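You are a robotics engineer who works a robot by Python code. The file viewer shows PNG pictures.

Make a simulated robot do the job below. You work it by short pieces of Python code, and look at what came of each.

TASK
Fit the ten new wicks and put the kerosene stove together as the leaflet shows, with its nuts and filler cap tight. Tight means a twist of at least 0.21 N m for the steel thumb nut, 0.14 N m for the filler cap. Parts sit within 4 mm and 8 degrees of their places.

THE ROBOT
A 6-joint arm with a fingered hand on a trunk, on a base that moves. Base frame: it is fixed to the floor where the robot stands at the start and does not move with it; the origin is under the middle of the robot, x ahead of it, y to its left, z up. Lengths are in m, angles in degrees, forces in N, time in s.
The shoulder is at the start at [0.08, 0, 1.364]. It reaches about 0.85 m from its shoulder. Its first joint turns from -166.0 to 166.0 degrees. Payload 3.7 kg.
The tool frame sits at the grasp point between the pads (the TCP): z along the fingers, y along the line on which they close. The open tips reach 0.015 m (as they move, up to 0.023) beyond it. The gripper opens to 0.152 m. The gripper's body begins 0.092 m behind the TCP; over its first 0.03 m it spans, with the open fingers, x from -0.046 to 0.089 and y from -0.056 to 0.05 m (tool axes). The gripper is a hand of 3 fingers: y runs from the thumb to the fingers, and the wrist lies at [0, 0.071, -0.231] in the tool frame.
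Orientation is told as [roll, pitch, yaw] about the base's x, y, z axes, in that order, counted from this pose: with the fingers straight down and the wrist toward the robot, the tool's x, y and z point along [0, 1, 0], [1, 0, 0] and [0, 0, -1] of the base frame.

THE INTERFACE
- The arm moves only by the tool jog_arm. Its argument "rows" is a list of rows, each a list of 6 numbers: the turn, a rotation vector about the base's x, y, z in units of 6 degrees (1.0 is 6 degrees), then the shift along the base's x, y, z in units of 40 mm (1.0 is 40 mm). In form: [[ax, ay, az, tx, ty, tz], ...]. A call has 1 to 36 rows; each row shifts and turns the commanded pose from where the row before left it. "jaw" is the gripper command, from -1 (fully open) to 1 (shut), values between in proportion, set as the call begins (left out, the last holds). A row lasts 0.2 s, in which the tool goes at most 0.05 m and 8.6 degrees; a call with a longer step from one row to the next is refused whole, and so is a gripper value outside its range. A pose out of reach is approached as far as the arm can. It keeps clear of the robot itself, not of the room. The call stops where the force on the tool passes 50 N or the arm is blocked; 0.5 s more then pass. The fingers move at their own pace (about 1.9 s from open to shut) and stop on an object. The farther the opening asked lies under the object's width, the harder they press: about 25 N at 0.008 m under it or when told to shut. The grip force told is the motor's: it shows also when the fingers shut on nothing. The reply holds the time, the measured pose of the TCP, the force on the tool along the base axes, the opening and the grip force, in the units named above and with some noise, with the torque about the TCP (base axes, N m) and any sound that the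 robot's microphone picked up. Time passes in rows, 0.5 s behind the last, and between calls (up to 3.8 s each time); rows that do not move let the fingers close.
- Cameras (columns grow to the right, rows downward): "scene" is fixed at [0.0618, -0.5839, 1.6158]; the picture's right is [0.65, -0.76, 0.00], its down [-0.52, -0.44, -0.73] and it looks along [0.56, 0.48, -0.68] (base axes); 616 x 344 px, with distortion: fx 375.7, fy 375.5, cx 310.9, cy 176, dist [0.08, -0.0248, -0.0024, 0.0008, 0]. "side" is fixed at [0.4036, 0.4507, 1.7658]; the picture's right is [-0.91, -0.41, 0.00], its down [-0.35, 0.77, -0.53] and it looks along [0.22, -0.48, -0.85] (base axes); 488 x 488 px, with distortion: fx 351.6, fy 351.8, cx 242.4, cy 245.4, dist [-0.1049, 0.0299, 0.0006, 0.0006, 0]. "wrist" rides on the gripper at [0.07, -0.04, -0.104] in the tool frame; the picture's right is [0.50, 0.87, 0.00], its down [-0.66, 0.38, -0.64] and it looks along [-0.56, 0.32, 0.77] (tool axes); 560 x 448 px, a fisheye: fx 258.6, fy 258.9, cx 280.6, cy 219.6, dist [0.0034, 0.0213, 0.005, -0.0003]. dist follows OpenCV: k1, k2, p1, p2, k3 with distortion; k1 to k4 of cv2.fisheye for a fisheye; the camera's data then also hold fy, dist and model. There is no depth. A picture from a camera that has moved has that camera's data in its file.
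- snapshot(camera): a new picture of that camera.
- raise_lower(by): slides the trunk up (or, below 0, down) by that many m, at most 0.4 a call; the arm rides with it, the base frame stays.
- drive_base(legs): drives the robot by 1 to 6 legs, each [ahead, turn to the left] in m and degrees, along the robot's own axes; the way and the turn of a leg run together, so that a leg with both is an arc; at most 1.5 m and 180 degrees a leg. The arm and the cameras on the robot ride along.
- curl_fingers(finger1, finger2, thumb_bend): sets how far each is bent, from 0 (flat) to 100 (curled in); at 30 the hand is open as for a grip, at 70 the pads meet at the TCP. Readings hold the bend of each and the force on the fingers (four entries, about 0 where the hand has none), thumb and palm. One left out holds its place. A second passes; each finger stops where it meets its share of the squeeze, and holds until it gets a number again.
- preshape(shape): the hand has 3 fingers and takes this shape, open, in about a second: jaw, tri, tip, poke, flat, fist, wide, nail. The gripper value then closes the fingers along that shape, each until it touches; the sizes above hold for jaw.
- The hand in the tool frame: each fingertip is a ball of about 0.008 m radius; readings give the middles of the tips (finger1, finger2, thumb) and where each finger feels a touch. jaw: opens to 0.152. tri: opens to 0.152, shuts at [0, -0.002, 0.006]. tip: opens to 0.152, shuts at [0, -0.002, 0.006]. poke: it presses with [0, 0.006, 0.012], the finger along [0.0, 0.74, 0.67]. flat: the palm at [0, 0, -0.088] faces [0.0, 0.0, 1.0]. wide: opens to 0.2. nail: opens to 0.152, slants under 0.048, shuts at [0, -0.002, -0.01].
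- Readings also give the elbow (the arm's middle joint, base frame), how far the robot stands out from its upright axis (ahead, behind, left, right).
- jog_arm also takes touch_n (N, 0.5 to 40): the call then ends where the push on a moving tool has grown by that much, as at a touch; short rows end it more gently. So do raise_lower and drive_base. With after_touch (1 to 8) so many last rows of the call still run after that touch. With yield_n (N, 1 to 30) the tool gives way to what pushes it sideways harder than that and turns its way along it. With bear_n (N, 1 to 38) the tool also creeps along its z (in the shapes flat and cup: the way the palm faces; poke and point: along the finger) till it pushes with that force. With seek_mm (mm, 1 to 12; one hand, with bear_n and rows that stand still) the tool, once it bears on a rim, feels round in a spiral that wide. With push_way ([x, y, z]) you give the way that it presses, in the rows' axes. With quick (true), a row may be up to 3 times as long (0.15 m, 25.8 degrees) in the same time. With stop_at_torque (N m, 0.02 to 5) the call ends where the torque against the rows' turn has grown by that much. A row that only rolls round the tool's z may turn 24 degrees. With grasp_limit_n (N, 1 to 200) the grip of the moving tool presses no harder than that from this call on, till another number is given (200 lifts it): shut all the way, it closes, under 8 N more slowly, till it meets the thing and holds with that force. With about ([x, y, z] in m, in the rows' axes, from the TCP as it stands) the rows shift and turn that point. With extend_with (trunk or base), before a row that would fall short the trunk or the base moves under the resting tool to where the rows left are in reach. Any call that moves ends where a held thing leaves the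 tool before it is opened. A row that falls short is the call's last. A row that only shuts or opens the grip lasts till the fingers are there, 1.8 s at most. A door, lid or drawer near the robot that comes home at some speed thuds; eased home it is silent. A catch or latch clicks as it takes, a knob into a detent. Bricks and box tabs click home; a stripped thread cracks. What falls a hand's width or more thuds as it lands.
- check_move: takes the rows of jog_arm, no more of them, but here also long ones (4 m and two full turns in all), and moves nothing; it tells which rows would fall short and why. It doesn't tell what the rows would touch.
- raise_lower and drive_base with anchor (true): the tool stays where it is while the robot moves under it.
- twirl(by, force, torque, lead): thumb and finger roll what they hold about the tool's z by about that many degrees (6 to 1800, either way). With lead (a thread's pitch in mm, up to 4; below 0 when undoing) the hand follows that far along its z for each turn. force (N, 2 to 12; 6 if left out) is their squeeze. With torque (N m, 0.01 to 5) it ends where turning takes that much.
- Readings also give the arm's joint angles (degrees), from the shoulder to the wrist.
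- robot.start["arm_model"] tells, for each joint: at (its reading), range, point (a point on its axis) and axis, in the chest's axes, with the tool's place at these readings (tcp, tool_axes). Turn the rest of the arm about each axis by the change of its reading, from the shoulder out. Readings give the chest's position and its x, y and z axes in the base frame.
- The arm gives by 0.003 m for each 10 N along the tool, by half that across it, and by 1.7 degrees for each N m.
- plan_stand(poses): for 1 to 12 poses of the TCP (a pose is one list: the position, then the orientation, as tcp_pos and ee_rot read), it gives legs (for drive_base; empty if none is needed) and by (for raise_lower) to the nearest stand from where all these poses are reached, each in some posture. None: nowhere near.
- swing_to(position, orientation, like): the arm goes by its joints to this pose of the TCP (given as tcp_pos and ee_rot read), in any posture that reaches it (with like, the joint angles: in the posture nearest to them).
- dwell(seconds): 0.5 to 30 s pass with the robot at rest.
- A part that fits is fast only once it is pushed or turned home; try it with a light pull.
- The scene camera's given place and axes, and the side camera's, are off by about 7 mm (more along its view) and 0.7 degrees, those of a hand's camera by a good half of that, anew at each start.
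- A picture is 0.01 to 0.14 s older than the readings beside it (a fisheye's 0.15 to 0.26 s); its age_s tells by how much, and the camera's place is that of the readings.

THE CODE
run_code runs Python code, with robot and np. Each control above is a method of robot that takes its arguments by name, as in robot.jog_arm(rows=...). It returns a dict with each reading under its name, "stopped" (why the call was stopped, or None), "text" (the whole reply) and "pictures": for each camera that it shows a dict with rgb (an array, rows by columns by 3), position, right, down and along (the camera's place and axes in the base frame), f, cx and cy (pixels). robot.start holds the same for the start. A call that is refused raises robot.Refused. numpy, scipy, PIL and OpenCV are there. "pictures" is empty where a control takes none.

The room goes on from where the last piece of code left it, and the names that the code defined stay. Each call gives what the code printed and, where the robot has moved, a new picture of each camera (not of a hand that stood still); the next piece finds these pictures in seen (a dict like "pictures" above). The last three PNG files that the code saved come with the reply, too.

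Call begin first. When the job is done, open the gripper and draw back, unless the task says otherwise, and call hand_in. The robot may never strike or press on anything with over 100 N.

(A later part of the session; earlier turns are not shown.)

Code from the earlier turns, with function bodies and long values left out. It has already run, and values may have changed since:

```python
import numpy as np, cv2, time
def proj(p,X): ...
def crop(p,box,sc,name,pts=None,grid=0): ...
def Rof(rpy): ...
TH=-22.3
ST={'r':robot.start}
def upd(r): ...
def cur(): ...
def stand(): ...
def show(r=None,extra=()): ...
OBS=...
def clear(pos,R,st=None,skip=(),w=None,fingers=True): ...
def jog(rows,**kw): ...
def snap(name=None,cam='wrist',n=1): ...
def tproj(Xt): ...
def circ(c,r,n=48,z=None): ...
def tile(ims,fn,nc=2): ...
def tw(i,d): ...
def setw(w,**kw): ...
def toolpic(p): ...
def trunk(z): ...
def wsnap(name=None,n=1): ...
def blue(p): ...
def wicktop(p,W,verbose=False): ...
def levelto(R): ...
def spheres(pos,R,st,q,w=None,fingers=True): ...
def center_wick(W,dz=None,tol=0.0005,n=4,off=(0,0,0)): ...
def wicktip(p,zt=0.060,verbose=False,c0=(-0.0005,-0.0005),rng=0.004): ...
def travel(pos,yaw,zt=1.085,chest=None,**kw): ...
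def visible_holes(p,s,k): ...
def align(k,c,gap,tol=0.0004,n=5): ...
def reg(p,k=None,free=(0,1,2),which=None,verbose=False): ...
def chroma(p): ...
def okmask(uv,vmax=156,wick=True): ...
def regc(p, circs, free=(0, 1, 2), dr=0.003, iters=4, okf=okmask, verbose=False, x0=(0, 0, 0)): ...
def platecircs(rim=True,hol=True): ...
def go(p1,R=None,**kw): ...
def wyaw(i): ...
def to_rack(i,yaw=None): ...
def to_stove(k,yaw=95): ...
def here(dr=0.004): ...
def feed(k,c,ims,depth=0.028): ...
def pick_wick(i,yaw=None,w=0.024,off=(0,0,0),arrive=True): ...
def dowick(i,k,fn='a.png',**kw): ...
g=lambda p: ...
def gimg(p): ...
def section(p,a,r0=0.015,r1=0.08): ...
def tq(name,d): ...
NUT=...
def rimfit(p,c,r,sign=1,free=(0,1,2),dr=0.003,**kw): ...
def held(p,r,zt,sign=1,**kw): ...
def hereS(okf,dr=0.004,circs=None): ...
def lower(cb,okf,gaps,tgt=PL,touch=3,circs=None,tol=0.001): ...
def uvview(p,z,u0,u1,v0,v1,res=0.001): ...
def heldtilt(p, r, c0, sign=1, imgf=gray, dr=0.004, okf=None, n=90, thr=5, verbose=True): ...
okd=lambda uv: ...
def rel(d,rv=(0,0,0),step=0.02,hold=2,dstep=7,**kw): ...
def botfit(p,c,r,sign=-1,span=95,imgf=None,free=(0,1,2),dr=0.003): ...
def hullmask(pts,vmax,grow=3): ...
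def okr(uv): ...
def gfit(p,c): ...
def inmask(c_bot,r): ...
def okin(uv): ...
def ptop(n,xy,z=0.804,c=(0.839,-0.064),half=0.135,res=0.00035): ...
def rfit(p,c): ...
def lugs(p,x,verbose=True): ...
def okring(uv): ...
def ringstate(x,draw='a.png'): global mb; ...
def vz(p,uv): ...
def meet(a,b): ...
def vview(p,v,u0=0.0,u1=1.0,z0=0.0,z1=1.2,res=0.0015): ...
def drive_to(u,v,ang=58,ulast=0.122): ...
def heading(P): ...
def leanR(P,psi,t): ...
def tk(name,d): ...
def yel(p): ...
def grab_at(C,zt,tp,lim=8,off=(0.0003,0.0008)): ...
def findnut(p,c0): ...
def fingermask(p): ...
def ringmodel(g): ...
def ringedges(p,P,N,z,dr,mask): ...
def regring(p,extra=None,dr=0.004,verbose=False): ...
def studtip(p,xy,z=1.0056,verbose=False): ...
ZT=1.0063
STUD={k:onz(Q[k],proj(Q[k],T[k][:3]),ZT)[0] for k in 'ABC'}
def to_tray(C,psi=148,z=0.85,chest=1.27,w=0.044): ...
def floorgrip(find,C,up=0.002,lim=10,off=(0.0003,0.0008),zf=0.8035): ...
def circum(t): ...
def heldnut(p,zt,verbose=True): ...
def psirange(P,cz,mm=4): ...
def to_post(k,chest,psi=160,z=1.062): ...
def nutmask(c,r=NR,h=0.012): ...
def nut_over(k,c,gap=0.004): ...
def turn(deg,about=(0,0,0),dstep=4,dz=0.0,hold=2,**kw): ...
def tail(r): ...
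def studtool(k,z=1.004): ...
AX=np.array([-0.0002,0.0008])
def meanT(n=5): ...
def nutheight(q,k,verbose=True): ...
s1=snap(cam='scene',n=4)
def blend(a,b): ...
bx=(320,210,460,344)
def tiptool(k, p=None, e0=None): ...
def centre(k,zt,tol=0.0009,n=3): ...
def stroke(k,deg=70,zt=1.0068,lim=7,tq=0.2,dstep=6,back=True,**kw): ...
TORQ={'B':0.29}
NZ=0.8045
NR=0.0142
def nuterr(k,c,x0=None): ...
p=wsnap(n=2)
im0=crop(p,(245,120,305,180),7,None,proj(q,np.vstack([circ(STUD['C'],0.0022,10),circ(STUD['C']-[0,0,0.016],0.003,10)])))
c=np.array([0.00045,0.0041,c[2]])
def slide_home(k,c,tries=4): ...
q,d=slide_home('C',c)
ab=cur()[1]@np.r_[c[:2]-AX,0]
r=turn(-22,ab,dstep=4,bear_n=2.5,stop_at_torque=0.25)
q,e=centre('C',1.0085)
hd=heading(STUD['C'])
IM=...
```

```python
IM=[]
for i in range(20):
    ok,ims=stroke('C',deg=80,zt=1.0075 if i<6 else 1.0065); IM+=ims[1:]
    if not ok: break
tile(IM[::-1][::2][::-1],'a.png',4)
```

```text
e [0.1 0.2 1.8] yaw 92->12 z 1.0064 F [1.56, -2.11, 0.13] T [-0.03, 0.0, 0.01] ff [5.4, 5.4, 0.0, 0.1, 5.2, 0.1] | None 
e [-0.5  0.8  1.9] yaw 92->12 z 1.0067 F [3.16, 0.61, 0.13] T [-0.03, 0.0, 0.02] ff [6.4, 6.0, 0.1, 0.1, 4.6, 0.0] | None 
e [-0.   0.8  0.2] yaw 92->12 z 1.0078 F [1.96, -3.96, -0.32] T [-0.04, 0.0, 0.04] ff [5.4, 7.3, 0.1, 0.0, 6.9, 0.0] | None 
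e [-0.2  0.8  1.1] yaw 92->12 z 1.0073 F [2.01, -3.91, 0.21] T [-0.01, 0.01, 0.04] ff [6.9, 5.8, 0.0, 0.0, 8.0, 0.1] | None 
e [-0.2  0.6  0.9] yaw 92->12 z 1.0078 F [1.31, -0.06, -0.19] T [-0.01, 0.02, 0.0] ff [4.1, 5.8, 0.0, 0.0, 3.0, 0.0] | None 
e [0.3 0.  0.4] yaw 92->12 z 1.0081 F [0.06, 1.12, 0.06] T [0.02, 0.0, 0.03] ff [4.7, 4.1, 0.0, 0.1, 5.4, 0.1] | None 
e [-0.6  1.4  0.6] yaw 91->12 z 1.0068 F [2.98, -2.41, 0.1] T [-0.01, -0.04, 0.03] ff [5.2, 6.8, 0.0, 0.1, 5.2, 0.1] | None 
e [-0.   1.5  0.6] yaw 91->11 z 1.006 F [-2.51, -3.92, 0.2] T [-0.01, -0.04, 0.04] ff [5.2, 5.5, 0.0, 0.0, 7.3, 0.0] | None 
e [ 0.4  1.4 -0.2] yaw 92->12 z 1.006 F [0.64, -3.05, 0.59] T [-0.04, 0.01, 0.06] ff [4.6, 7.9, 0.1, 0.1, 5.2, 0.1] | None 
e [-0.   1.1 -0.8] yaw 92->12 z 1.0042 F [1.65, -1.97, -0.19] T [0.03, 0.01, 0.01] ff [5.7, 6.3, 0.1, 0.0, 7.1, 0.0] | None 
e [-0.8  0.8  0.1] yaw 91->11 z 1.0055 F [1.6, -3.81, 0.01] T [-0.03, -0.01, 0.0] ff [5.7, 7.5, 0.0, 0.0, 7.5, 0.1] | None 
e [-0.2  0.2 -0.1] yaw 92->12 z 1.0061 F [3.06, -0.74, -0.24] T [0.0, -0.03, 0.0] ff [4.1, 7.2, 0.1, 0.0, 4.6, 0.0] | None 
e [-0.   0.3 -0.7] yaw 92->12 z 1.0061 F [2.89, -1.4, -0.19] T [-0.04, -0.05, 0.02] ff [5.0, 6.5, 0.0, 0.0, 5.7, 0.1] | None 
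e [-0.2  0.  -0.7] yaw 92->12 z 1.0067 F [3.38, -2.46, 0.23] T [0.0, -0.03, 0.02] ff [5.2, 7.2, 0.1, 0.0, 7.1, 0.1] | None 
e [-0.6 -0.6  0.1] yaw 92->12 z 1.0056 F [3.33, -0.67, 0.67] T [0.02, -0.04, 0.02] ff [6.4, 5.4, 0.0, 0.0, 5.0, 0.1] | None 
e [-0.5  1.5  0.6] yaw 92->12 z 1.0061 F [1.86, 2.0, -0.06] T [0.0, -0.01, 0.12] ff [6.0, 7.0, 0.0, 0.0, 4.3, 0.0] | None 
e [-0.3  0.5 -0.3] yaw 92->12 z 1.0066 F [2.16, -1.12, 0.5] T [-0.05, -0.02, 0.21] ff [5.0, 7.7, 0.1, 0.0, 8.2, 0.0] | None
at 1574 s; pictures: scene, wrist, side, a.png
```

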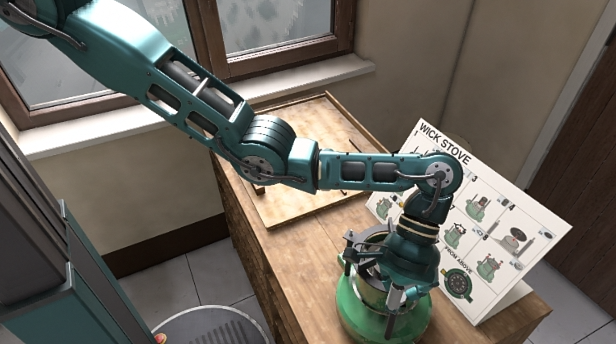

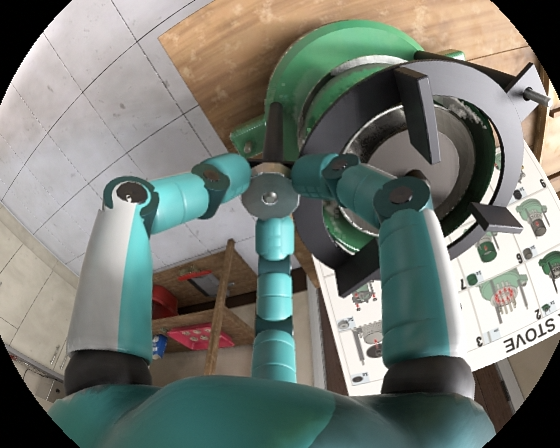

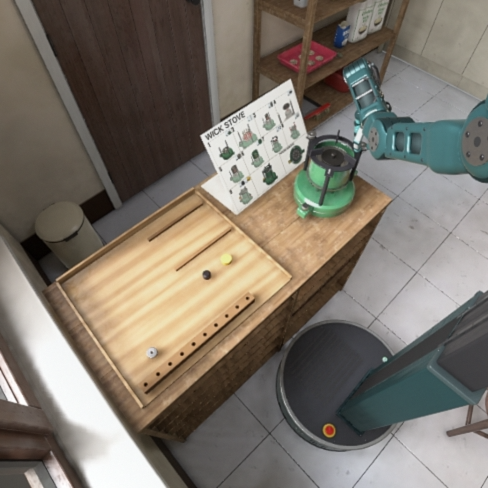

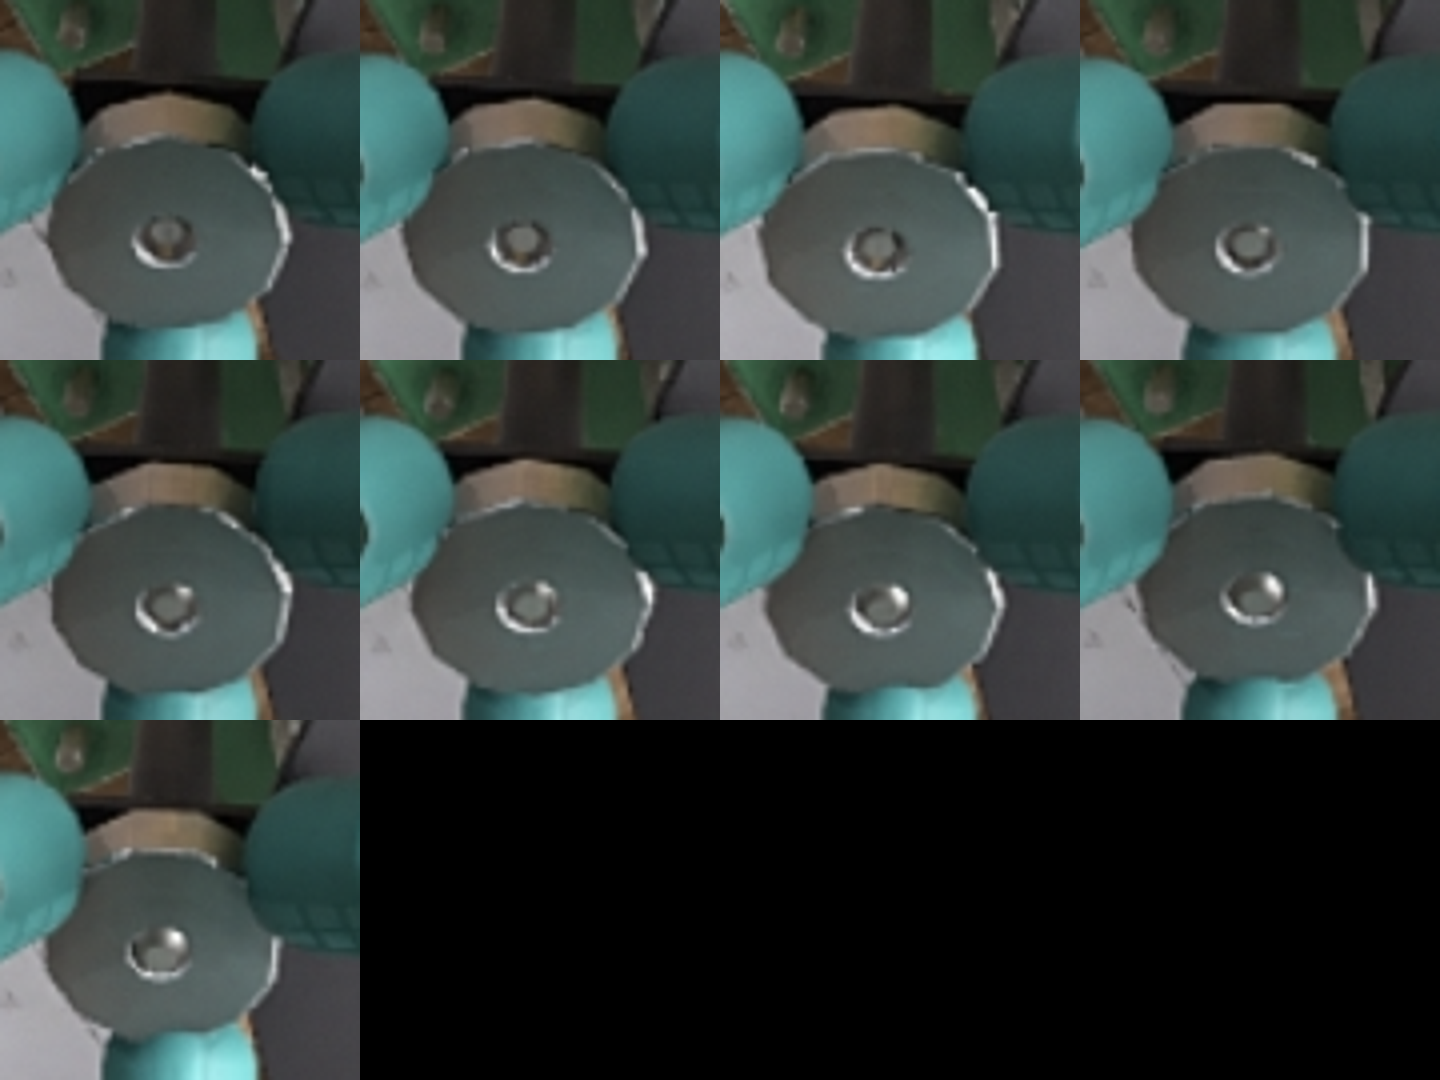

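```python
def tighten(k,back,target=0.285,zt=1.006,lim=16,n=14,step=4):
    setw(0.038); turn(back,dstep=8,hold=3); F0,T0=meanT(4); print('zero',F0,T0)
    q,e=centre(k,zt); jog([[0]*6],jaw=1,grasp_limit_n=lim); r=upd(robot.dwell(seconds=1.0)); print(e*1000,r['finger forces'])
    IM=[crop(wsnap(),(230,140,320,230),4,None)]
    for i in range(n):
        r=turn(-step,dstep=1,hold=2,stop_at_torque=0.3); F,T=meanT(2)
        if T[2]>target-0.02: F2,T2=meanT(4); T=(T*2+T2*4)/6
        print(r['ee_rot'][2],F.round(1),T.round(3),ST['r']['finger forces'],r['stopped'],tail(r)); IM.append(crop(wsnap(),(230,140,320,230),4,None))
        if T[2]-T0[2]*0.5>target: break
    return T[2],IM
TORQ['C'],IM=tighten('C',72); tile(IM,'a.png',4)
s2=snap(cam='scene',n=4); crop(blend(s1,s2),bx,6,'b.png')
```

```text
zero [ 0.015  -0.0425 -0.16  ] [ 0.     -0.0175  0.015 ]
[-0.75    0.8     0.6149] [13.3, 14.1, 0.1, 0.0, 14.9, 0.1]
79.9 [-2.2 -1.8  0.1] [-0.035  0.005  0.085] [13.9, 14.7, 0.0, 0.0, 14.0, 0.1] None 
76.1 [-2.6 -1.2  0.2] [-0.035 -0.005  0.185] [14.8, 15.8, 0.1, 0.0, 13.9, 0.1] None 
72.0 [-2.   1.7 -0.4] [0.005 0.02  0.195] [14.8, 15.8, 0.0, 0.1, 12.1, 0.1] None 
67.9 [-3.8 -0.1 -0. ] [-0.01  0.05  0.18] [15.0, 15.2, 0.0, 0.1, 12.1, 0.0] None 
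64.1 [-3.8  0.1 -0.1] [-0.025  0.025  0.23 ] [15.1, 14.9, 0.0, 0.1, 12.4, 0.0] None 
60.4 [-1.7  1.7 -0. ] [ 0.025 -0.005  0.24 ] [14.3, 15.6, 0.0, 0.0, 11.7, 0.0] None 
56.2 [0.8 1.8 0. ] [-0.01   0.015  0.15 ] [12.2, 14.8, 0.1, 0.1, 13.1, 0.1] None 
52.1 [ 2.1  2.7 -0.1] [0.01 0.01 0.16] [11.2, 14.2, 0.1, 0.0, 14.7, 0.1] None 
48.2 [ 1.9  2.3 -0.1] [-0.015 -0.005  0.22 ] [12.0, 15.0, 0.1, 0.1, 16.5, 0.0] None 
44.3 [ 2.3  0.9 -0. ] [ 0.05  -0.015  0.245] [11.1, 14.9, 0.0, 0.0, 16.3, 0.0] None 
40.4 [2.1 1.9 0.4] [ 0.023 -0.003  0.245] [11.3, 14.8, 0.0, 0.0, 16.4, 0.1] None 
36.3 [ 3.2  1.2 -0.2] [ 0.015 -0.045  0.255] [11.2, 15.1, 0.0, 0.1, 16.0, 0.0] None 
32.4 [2.9 0.5 0.1] [ 0.022 -0.043  0.282] [11.3, 15.1, 0.1, 0.0, 16.6, 0.0] None 
28.7 [ 3.5 -0.2 -0.1] [ 0.007 -0.033  0.283] [11.0, 15.4, 0.0, 0.1, 16.5, 0.0] None
at 1626 s; pictures: scene, wrist, side, a.png, b.png
```

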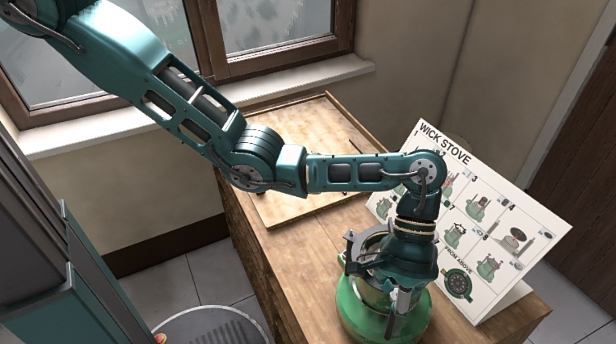

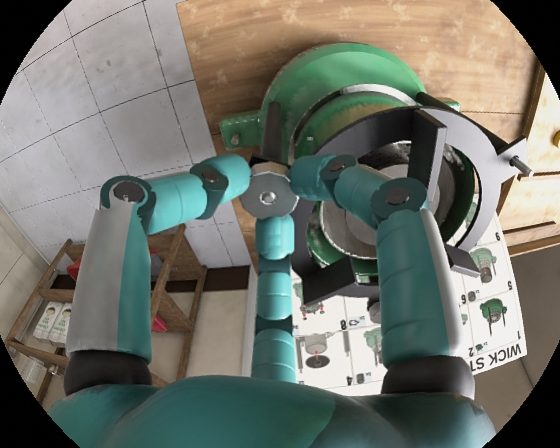

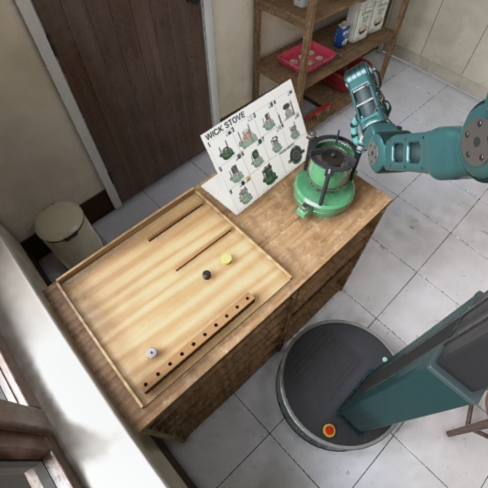

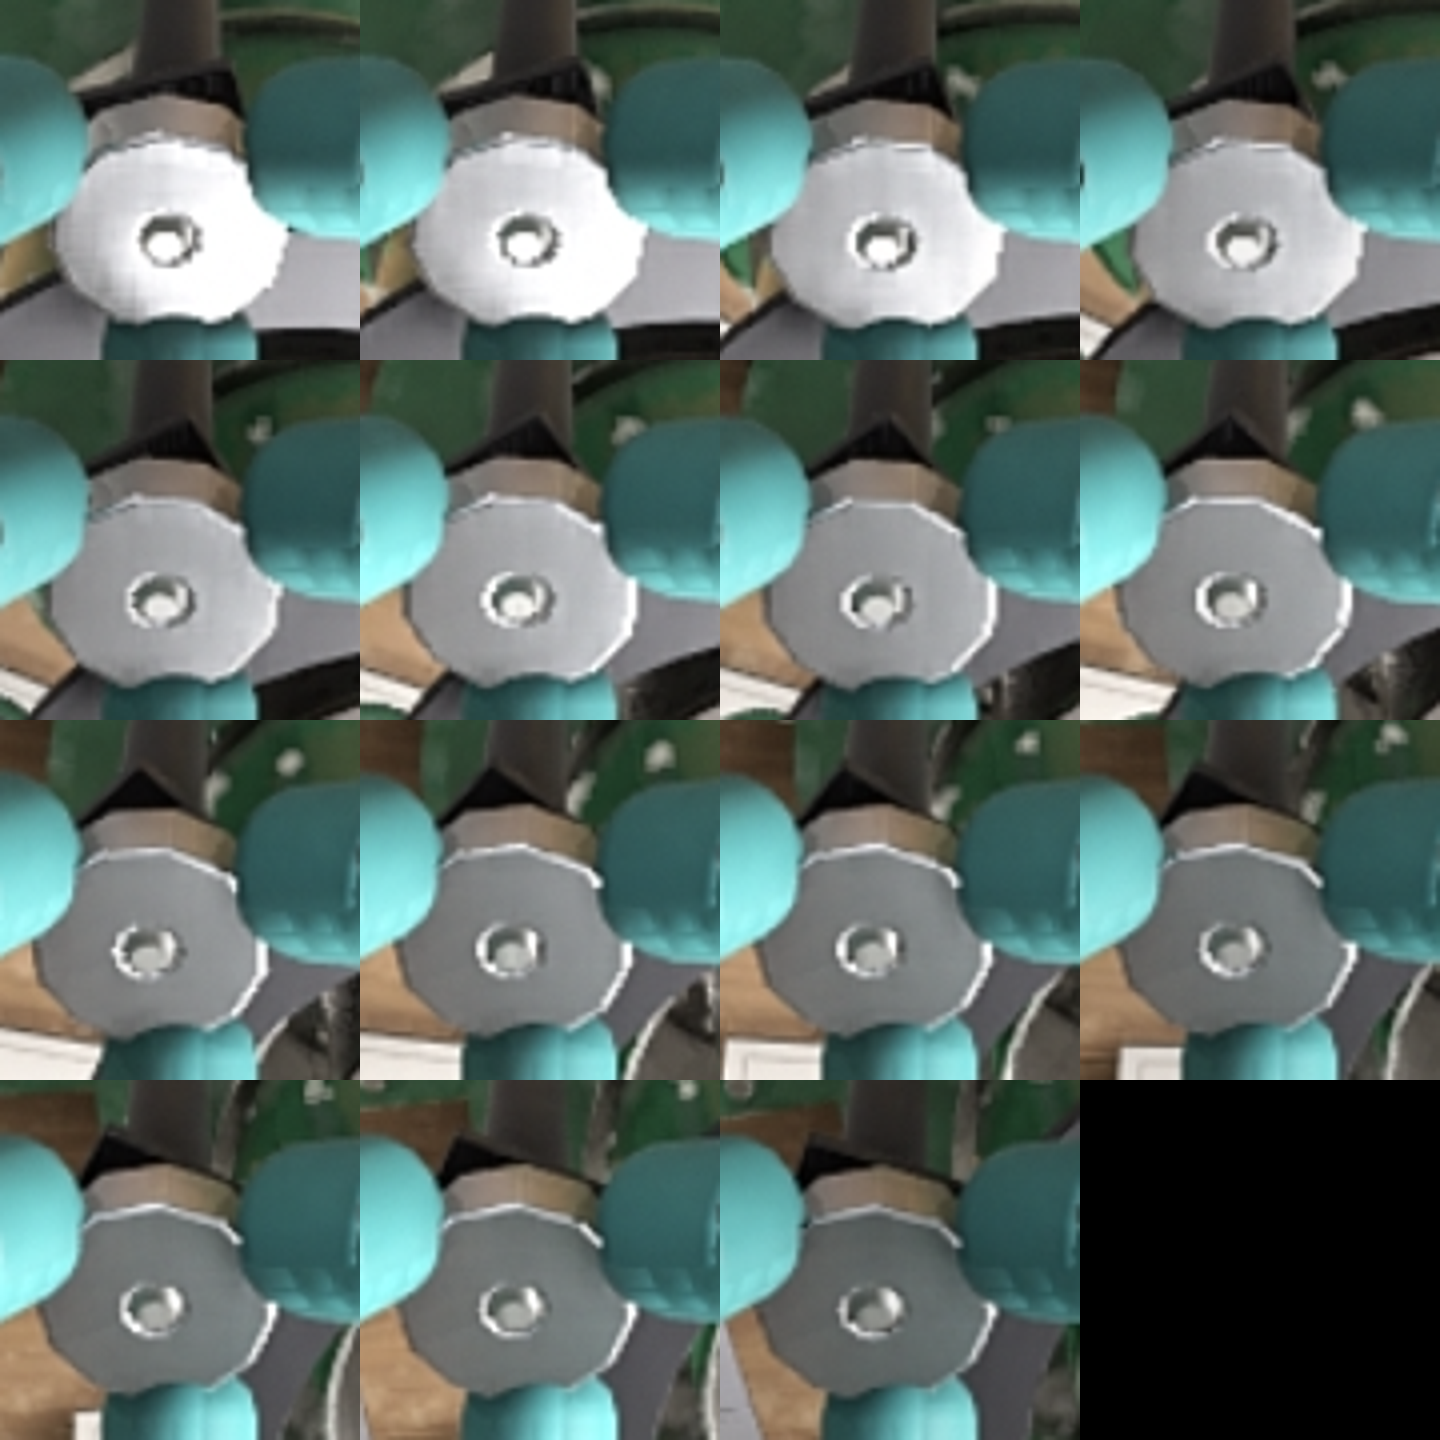

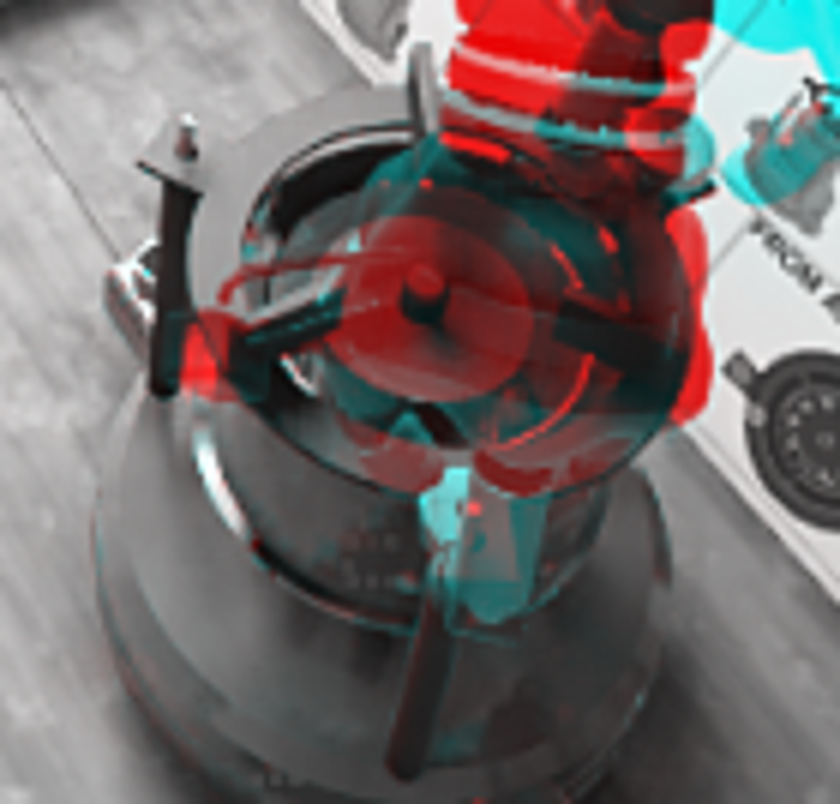

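```python
setw(0.04); rel([0,0,0.05],step=0.012); p=wsnap('nutC_done',n=2)
OBS['pC']=(STUD['C'][0],STUD['C'][1],0.015,1.007)
go(np.r_[STUD['C'][:2],1.08],[0,0,80],hold=0)
C=NUT['B'].copy(); C[2]=NZ; st=stand(); print(heading(C)-TH)
for psi in (128,135):
  for cz in (1.10,1.15,1.2): print(psi,cz,clear(np.r_[C[:2],0.803],Rof([0,0,heading(C)+psi]),[st[0],st[1],st[2],cz],skip=('table','rack')),clear(np.r_[C[:2],0.803],Rof([0,0,heading(C)+psi]),[st[0],st[1],st[2],cz])[1:3])
```

```text
54.776408004255075
128 1.1 (np.float64(27.593888510745046), 0.0875643207270115, 'sill:22', array([ -58.8177,   62.2053,    0.    ,   48.9496,  -32.8927,  -87.4061, -128.0164])) (-0.0069999999999999975, 'table:13')
128 1.15 (np.float64(34.21818212979514), 0.0875643207270115, 'sill:22', array([ -58.8177,   59.6409,    0.    ,   43.6088,  -33.3402,  -80.7818, -123.6768])) (-0.0069999999999999975, 'table:13')
128 1.2 (np.float64(30.91711435746255), 0.0875643207270115, 'sill:22', array([ -58.8177,   59.5603,    0.    ,   32.9171,  -34.8141,  -71.8503, -117.4708])) (-0.0069999999999999975, 'table:13')
135 1.1 (np.float64(29.248848205610386), 0.09147806120779357, 'sill:22', array([ -58.3069,   60.3577,    0.    ,   53.0845,  -29.6122,  -85.7512, -135.1542])) (-0.0069999999999999975, 'table:13')
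135 1.15 (np.float64(35.886738835157715), 0.09147806120779357, 'sill:22', array([ -58.3069,   57.4891,    0.    ,   48.3014,  -30.1192,  -79.1133, -131.3127])) (-0.0069999999999999975, 'table:13')
135 1.2 (np.float64(37.448892803554045), 0.09147806120779357, 'sill:22', array([ -58.3069,   56.5494,    0.    ,   39.4489,  -31.4749,  -70.6958, -126.1244])) (-0.0069999999999999975, 'table:13')
at 1631 s; pictures: scene, wrist, side
```

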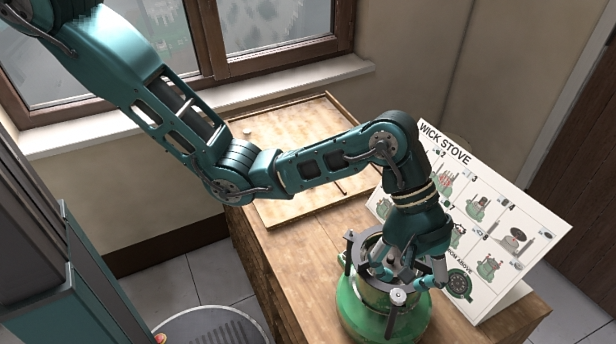

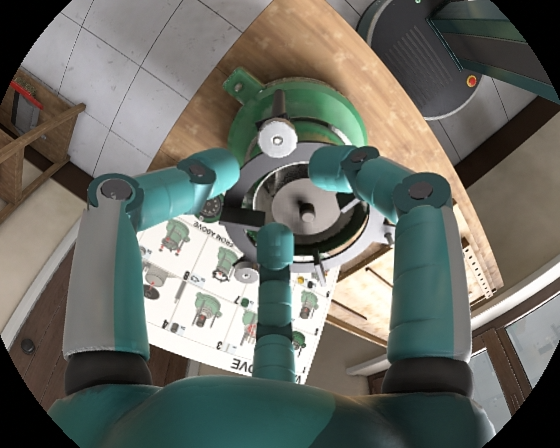

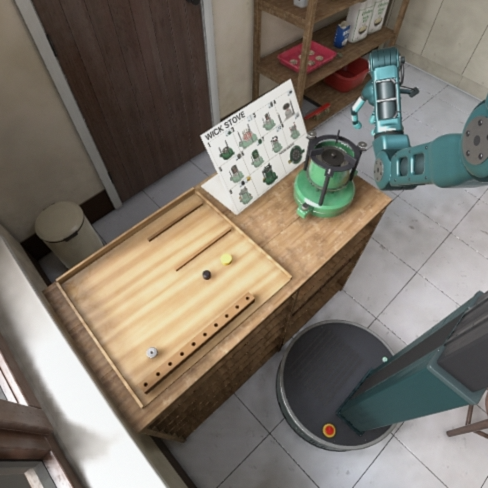

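```python
def trunk(z,zmin=0.90):
    d=z-stand()[3]; room=cur()[0][2]-zmin
    a=max(d,-max(room,0)) if d<0 else d
    if abs(a)>0.004:
        r=upd(robot.raise_lower(by=float(a)))
        if r['stopped']: raise RuntimeError(r['stopped'])
    if abs(d-a)>0.004:
        st=stand(); m,cl,kk,qq=clear(*cur(),[st[0],st[1],st[2],z])
        if m<2 or cl<0.005: raise RuntimeError('anchor: %s %s %s'%(m,cl,kk))
        r=upd(robot.raise_lower(by=float(d-a),anchor=True))
        if r['stopped']: raise RuntimeError(r['stopped'])
    return ST['r']
def to_tray(C,psi=148,z=0.85,chest=1.27,w=0.044):
    p0,_=cur(); hd=heading(C)
    if p0[1]<-0.2:
        if p0[2]<1.07: go([p0[0],p0[1],1.075],hold=0,skip=('pA','pB','pC','ring2'),minc=0.004)
        M=np.array([0.66,-0.12,1.075]); go(M,[0,0,heading(M)+148],hold=0)
    setw(w); M=np.r_[C[:2],1.06]
    if C[1]>0.1: M[:2]=C[:2]+(np.array([0.227,0])-C[:2])*0.10
    go(M,[0,0,hd+max(psi,145)],hold=0); trunk(chest,0.92)
    go(np.r_[C[:2],max(z,0.89)],[0,0,hd+psi],hold=0); go(np.r_[C[:2],z],[0,0,hd+psi],skip=('table','rack'))
to_tray(C,psi=130,chest=1.17,w=0.042); show(extra=('chest position',))
C=floorgrip(findnut,C,up=0.0025); pa=wsnap(n=2); z0=(pa['tp'][2]+cur()[0][2])/2
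c=heldnut(pa,z0-NZ); rel([0,0,0.01],step=0.005); pb=wsnap(n=2); c=heldnut(pb,z0-NZ); show(extra=('finger forces',))
tile([crop(q,(220,130,330,240),5,None,tproj(np.vstack([circ(c,NR,24),circ(c+[0,0,0.012],NR,24)]))) for q in (pa,pb)],'a.png',2)
```

```text
t 1645.2 tcp [0.7451, 0.3276, 0.8493] [-0.2, -0.4, 162.3] F [1.1, 0.6, 0.7] T [0.0, 0.0, 0.03] w 0.0424 g 0.1 q [-58.8, 60.1, 0.0, 48.3, -32.0, -84.3, -127.8] stop: None ('chest position', [0.1523, 0.025, 1.1711])
circ [0.7437 0.3236 0.8045 0.0142] n 72 med 0.21
circ [0.7437 0.3236 0.8045 0.0036] n 72 med 0.087
  off [-0.5 -3.8] z 0.8491 tilt [-0.3 -0.3  0. ]
circ [0.7454 0.3241 0.8045 0.0142] n 72 med 0.177
circ [0.7454 0.324  0.8045 0.0036] n 72 med 0.089
  off [1.  0.7] z 0.8264 tilt [-0.3  0.4 -0. ]
circ [0.744  0.3262 0.8045 0.0144] n 72 med 0.122
circ [0.7438 0.326  0.8045 0.0036] n 72 med 0.113
  off [-0.2  0.3] z 0.8276 tilt [ 0.2 -0.1  0. ]
  floor [0.7456, 0.3245, 0.8038] touch [0.0, 0.7, 0.1, 0.0, 0.1, 0.0]
t 1652.2 tcp [0.7447, 0.3231, 0.8057] [0.1, 0.0, 162.2] F [-1.0, -0.5, 0.2] T [0.01, 0.0, -0.01] w 0.0266 g 6.9 q [-58.7, 57.4, 0.0, 44.5, -32.9, -78.7, -124.5] stop: None ('finger forces', [5.7, 6.2, 0.0, 0.0, 5.4, 0.0]) ('mean force', [-0.2, 0.12, -0.05]) ('fingertips', [[0.0173, 0.0101, 0.0057], [-0.017, 0.0101, 0.006], [0.0007, -0.0205, 0.0061]])
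  hole [-0.52  1.48  0.84  3.65] outer [-0.52  1.49  0.84 14.3 ] tips [ 0.1 -0.4]
  hole [-0.5   1.44  0.84  3.63] outer [-0.46  1.44  0.84 14.19] tips [ 0.1 -0.4]
t 1653.1 tcp [0.7443, 0.3247, 0.8143] [0.1, 0.0, 162.2] F [0.2, 1.0, 0.0] T [0.01, 0.0, 0.01] w 0.0266 g 6.9 q [-58.7, 58.0, 0.0, 45.5, -32.8, -80.0, -125.4] stop: None ('finger forces', [5.7, 6.2, 0.0, 0.0, 5.4, 0.0])
at 1653 s; pictures: scene, wrist, side, a.png
```

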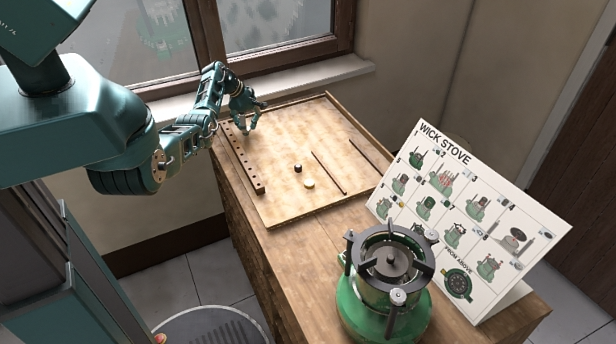

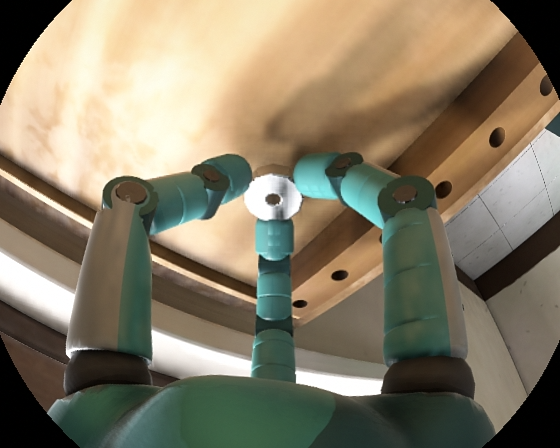

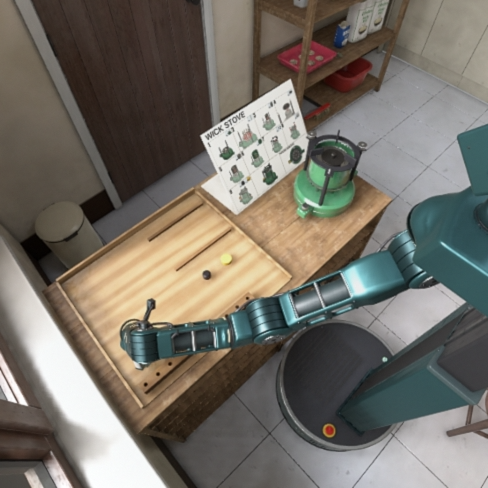

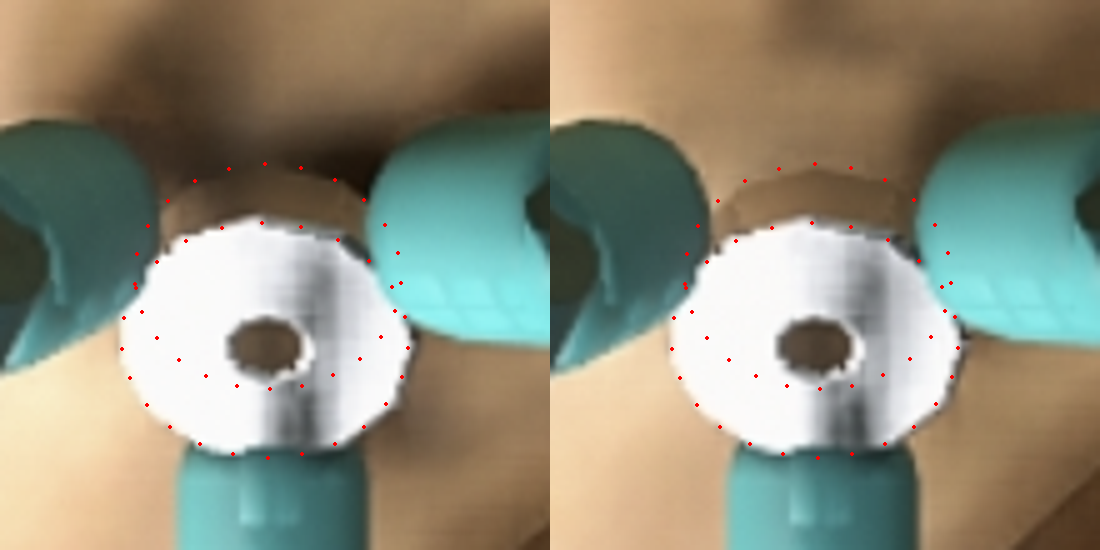

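```python
to_post('A',1.47,psi=155); show(extra=('finger forces','chest position'))
p=wsnap(n=2); c2=heldnut(p,c[2]); q=regring(p,nutmask(c),verbose=True); s=studtip(q,STUD['A'],ZT,True); print((s[:3]-STUD['A'])*1000)
crop(p,(160,60,400,260),4.5,'a.png',np.vstack([q['edge'],proj(q,circ(STUD['A'],0.0022,8)),tproj(np.vstack([circ(c,NR,24),circ(c,0.0036,10)]))]))
```

```text
t 1664.7 tcp [0.4817, -0.325, 1.0615] [0.2, 0.4, 102.9] F [-0.2, -0.1, -1.1] T [0.0, 0.0, -0.02] w 0.0263 g 7.0 q [25.5, 14.9, 0.0, 114.9, -19.5, -93.5, -157.0] stop: None ('finger forces', [5.4, 5.9, 0.0, 0.0, 5.5, 0.0]) ('chest position', [0.1517, 0.0247, 1.4714])
  hole [0.21 1.92 0.84 3.44] outer [-0.27  2.43  0.84 13.99] tips [ 0.5 -0.8]
ring shift [-0.75  0.17 -0.38] n 145 med 0.191
circ [ 0.4794 -0.3253  1.0063  0.0022] n 36 med 0.052
[ 0.4094 -0.029   0.    ]
at 1665 s; pictures: scene, wrist, side, a.png
```

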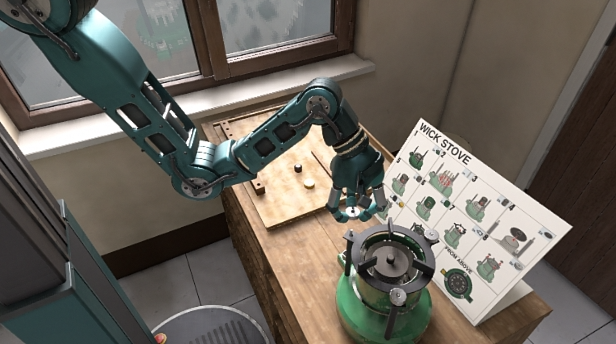

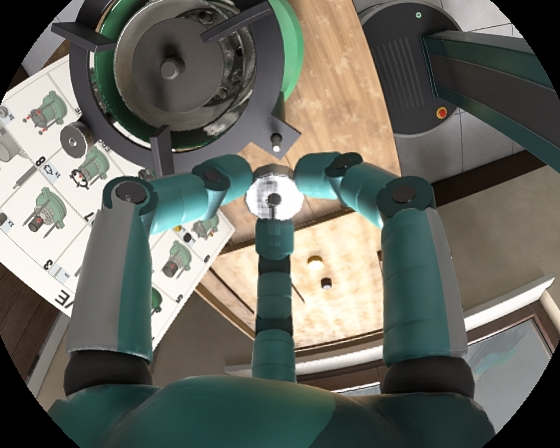

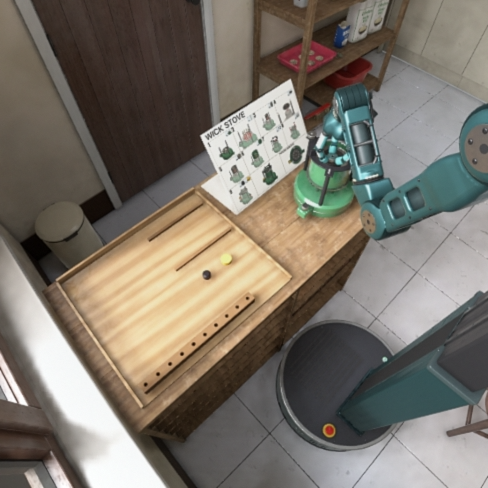

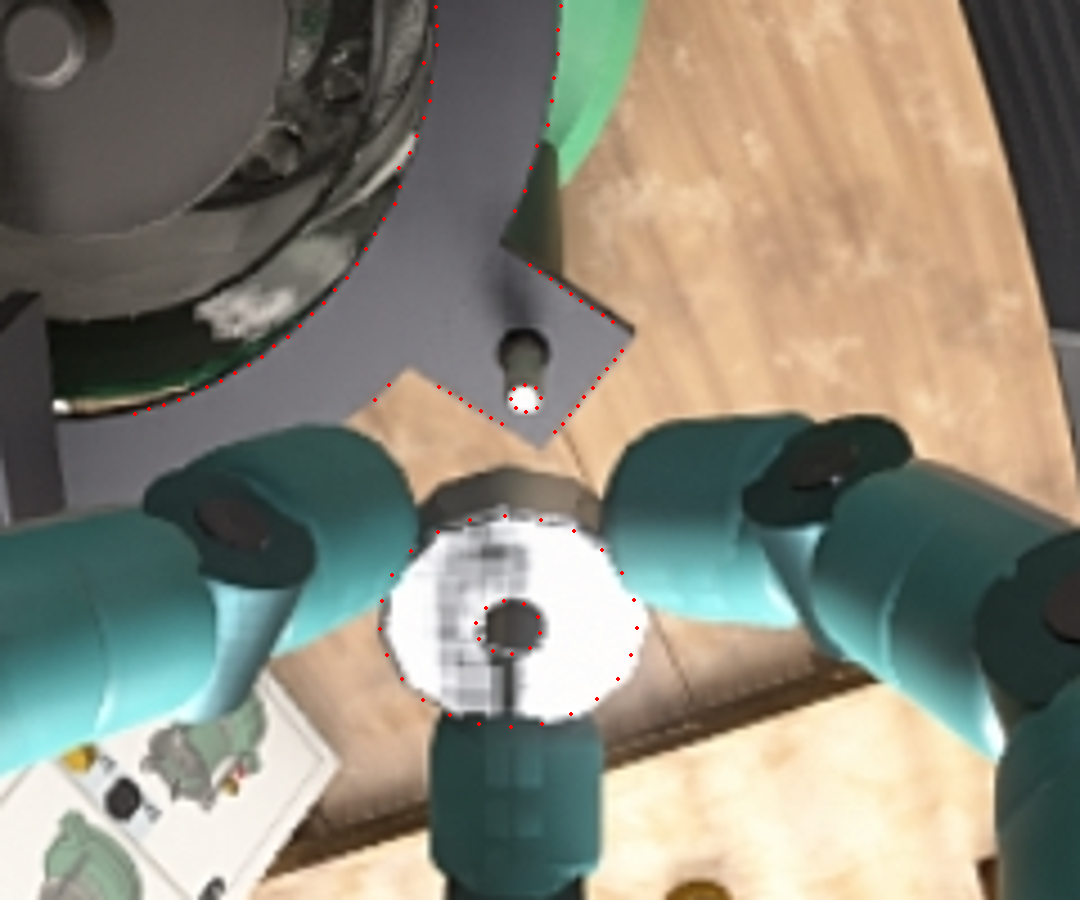

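```python
c=np.array([-0.0001,0.0020,c[2]])
q,d=nut_over('A',c)
r=rel([d[0]*.5,d[1]*.5,-0.021],step=0.002,touch_n=2.5,hold=0); show(extra=('finger forces',))
q,d=nuterr('A',c); print(d*1000)
if d[2]>0.004: q,d=slide_home('A',c)
crop(q,(230,140,320,230),6,'a.png')
```

```text
d [ -3.   -2.3 -38.7] 148 0.18 tilt [ 0.4 -0.1  0. ]
  d [ -0.1   1.8 -16.1] 95 0.31 tilt [ 0.4 -0.1  0. ]
  d [-1.4 -0.9 -2.5] 76 0.34 tilt [ 0.4 -0.1  0. ]
  d [ 1.2  1.5 -5.5] 77 0.36 tilt [ 0.4 -0.1  0. ]
  d [-0.4 -1.6 -3.3] 73 0.31 tilt [ 0.4 -0.1  0. ]
  d [-0.   0.8 -4.3] 76 0.29 tilt [ 0.4 -0.1  0. ]
  d [-0.7 -0.9 -3.6] 80 0.31 tilt [ 0.4 -0.1  0. ]
t 1677.1 tcp [0.4769, -0.3258, 1.0107] [0.2, 0.3, 103.0] F [2.5, -1.9, -1.3] T [-0.01, 0.0, 0.01] w 0.0263 g 10.2 q [26.1, 10.8, 0.0, 108.7, -19.2, -83.6, -154.0] stop: stopped in row 10: the force on the tool changed by as much as was asked; the commanded pose now lies on the row's line, as far along as the tool got ('finger forces', [7.5, 9.3, 0.0, 0.1, 8.0, 0.0])
[-0.6581 -0.7604 12.3244]
  depth [-0.6 -1.1 12.1] F [ 2.71 -1.47 -2.04]
at 1678 s; pictures: scene, wrist, side, a.png
```

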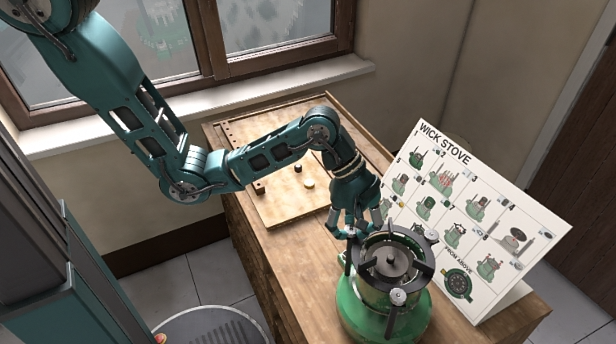

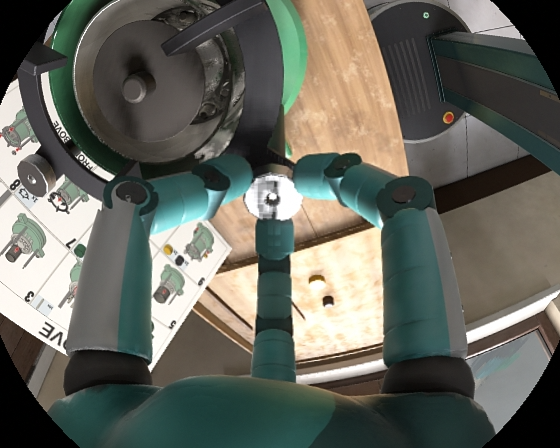

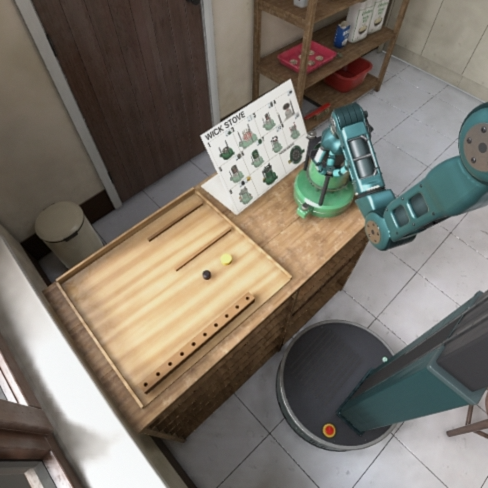

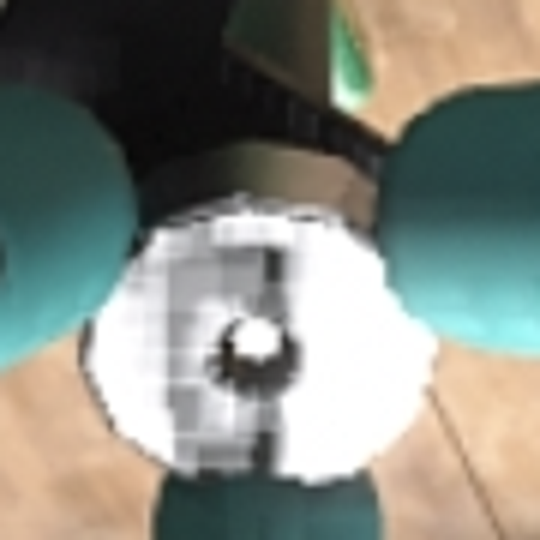

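```python
ab=cur()[1]@np.r_[c[:2]-AX,0]; ab[2]=0
rel([0.0008,-0.0005,0],hold=1)
r=turn(-45,ab,dstep=4,bear_n=2.5,stop_at_torque=0.25); show(extra=('mean force','finger forces')); print(tail(r))
setw(0.040); hd=heading(STUD['A']); turn(hd+162-ST['r']['ee_rot'][2],dstep=8,hold=3); IM=[]
for i in range(14):
    ok,ims=stroke('A',deg=58,zt=1.0078,**({'bear_n':2.5} if i==0 else {})); IM+=ims[1:]
    if not ok: break
tile(IM[::2],'a.png',4)
```

```text
t 1681.9 tcp [0.4778, -0.3257, 1.0096] [-0.1, 0.1, 58.1] F [2.0, -2.2, 3.0] T [0.0, -0.03, 0.05] w 0.0263 g 9.8 q [21.5, 17.9, 0.0, 98.1, -40.5, -103.3, -114.6] stop: None ('mean force', [1.83, -1.89, 2.02]) ('finger forces', [6.8, 10.2, 0.0, 0.0, 8.5, 0.0])

e [-0.3  0.6  2.1] yaw 110->52 z 1.0071 F [1.81, -2.51, 2.36] T [0.0, -0.04, 0.01] ff [5.5, 6.8, 0.0, 0.1, 6.4, 0.0] | None 
e [-1.1  2.3  2. ] yaw 110->52 z 1.0074 F [2.25, -2.18, 0.93] T [-0.02, -0.05, 0.07] ff [6.0, 7.6, 0.1, 0.0, 8.0, 0.1] | None 
e [0.1 1.2 1.2] yaw 110->52 z 1.0076 F [0.41, -1.15, -0.04] T [-0.02, -0.03, 0.05] ff [3.5, 4.3, 0.1, 0.0, 5.0, 0.1] | None 
e [-0.5  0.5  0.5] yaw 110->52 z 1.0081 F [-1.13, -3.3, -1.61] T [-0.04, 0.03, 0.05] ff [5.5, 5.1, 0.0, 0.0, 7.1, 0.0] | None 
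e [0.1 1.5 1.3] yaw 110->52 z 1.0063 F [1.45, -4.36, -0.21] T [-0.07, 0.02, 0.03] ff [6.1, 6.5, 0.1, 0.1, 8.6, 0.0] | None 
e [0.3 0.8 0.4] yaw 110->53 z 1.0066 F [0.08, -0.87, 0.58] T [-0.01, 0.02, 0.02] ff [5.2, 4.3, 0.0, 0.0, 6.2, 0.1] | None 
e [-0.6  0.   1.4] yaw 110->52 z 1.0068 F [2.08, -1.78, 0.42] T [-0.06, 0.01, 0.03] ff [4.7, 7.1, 0.0, 0.0, 8.3, 0.0] | None 
e [1.  1.8 1.1] yaw 110->52 z 1.0072 F [-0.74, -3.3, 0.85] T [-0.01, -0.01, 0.05] ff [6.3, 7.5, 0.1, 0.0, 7.8, 0.1] | None 
e [-1.4  1.2  2.4] yaw 110->52 z 1.0065 F [1.47, -3.66, 0.0] T [-0.02, -0.01, 0.03] ff [6.2, 6.4, 0.0, 0.0, 8.2, 0.0] | None 
e [0.6 0.8 0.9] yaw 110->52 z 1.0072 F [1.99, -2.17, 0.94] T [0.0, -0.01, 0.0] ff [6.2, 6.1, 0.0, 0.1, 8.2, 0.0] | None 
e [0.3 0.3 1. ] yaw 110->52 z 1.0083 F [0.5, 2.17, -0.11] T [0.04, 0.0, 0.01] ff [6.5, 5.9, 0.0, 0.0, 6.0, 0.0] | None 
e [-0.   1.2  0.9] yaw 110->52 z 1.0069 F [-1.55, -2.05, -0.32] T [-0.03, 0.04, 0.02] ff [5.3, 5.8, 0.1, 0.0, 7.2, 0.0] | None 
e [-0.6  0.9  2.1] yaw 110->52 z 1.0077 F [1.54, -1.91, 0.67] T [0.01, 0.03, 0.0] ff [5.6, 6.2, 0.0, 0.1, 6.7, 0.0] | None 
e [-0.3  1.4  2.6] yaw 110->53 z 1.0074 F [0.9, -1.02, 1.8] T [-0.01, -0.02, 0.02] ff [4.9, 6.6, 0.0, 0.0, 7.5, 0.0] | None
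at 1809 s; pictures: scene, wrist, side, a.png
```

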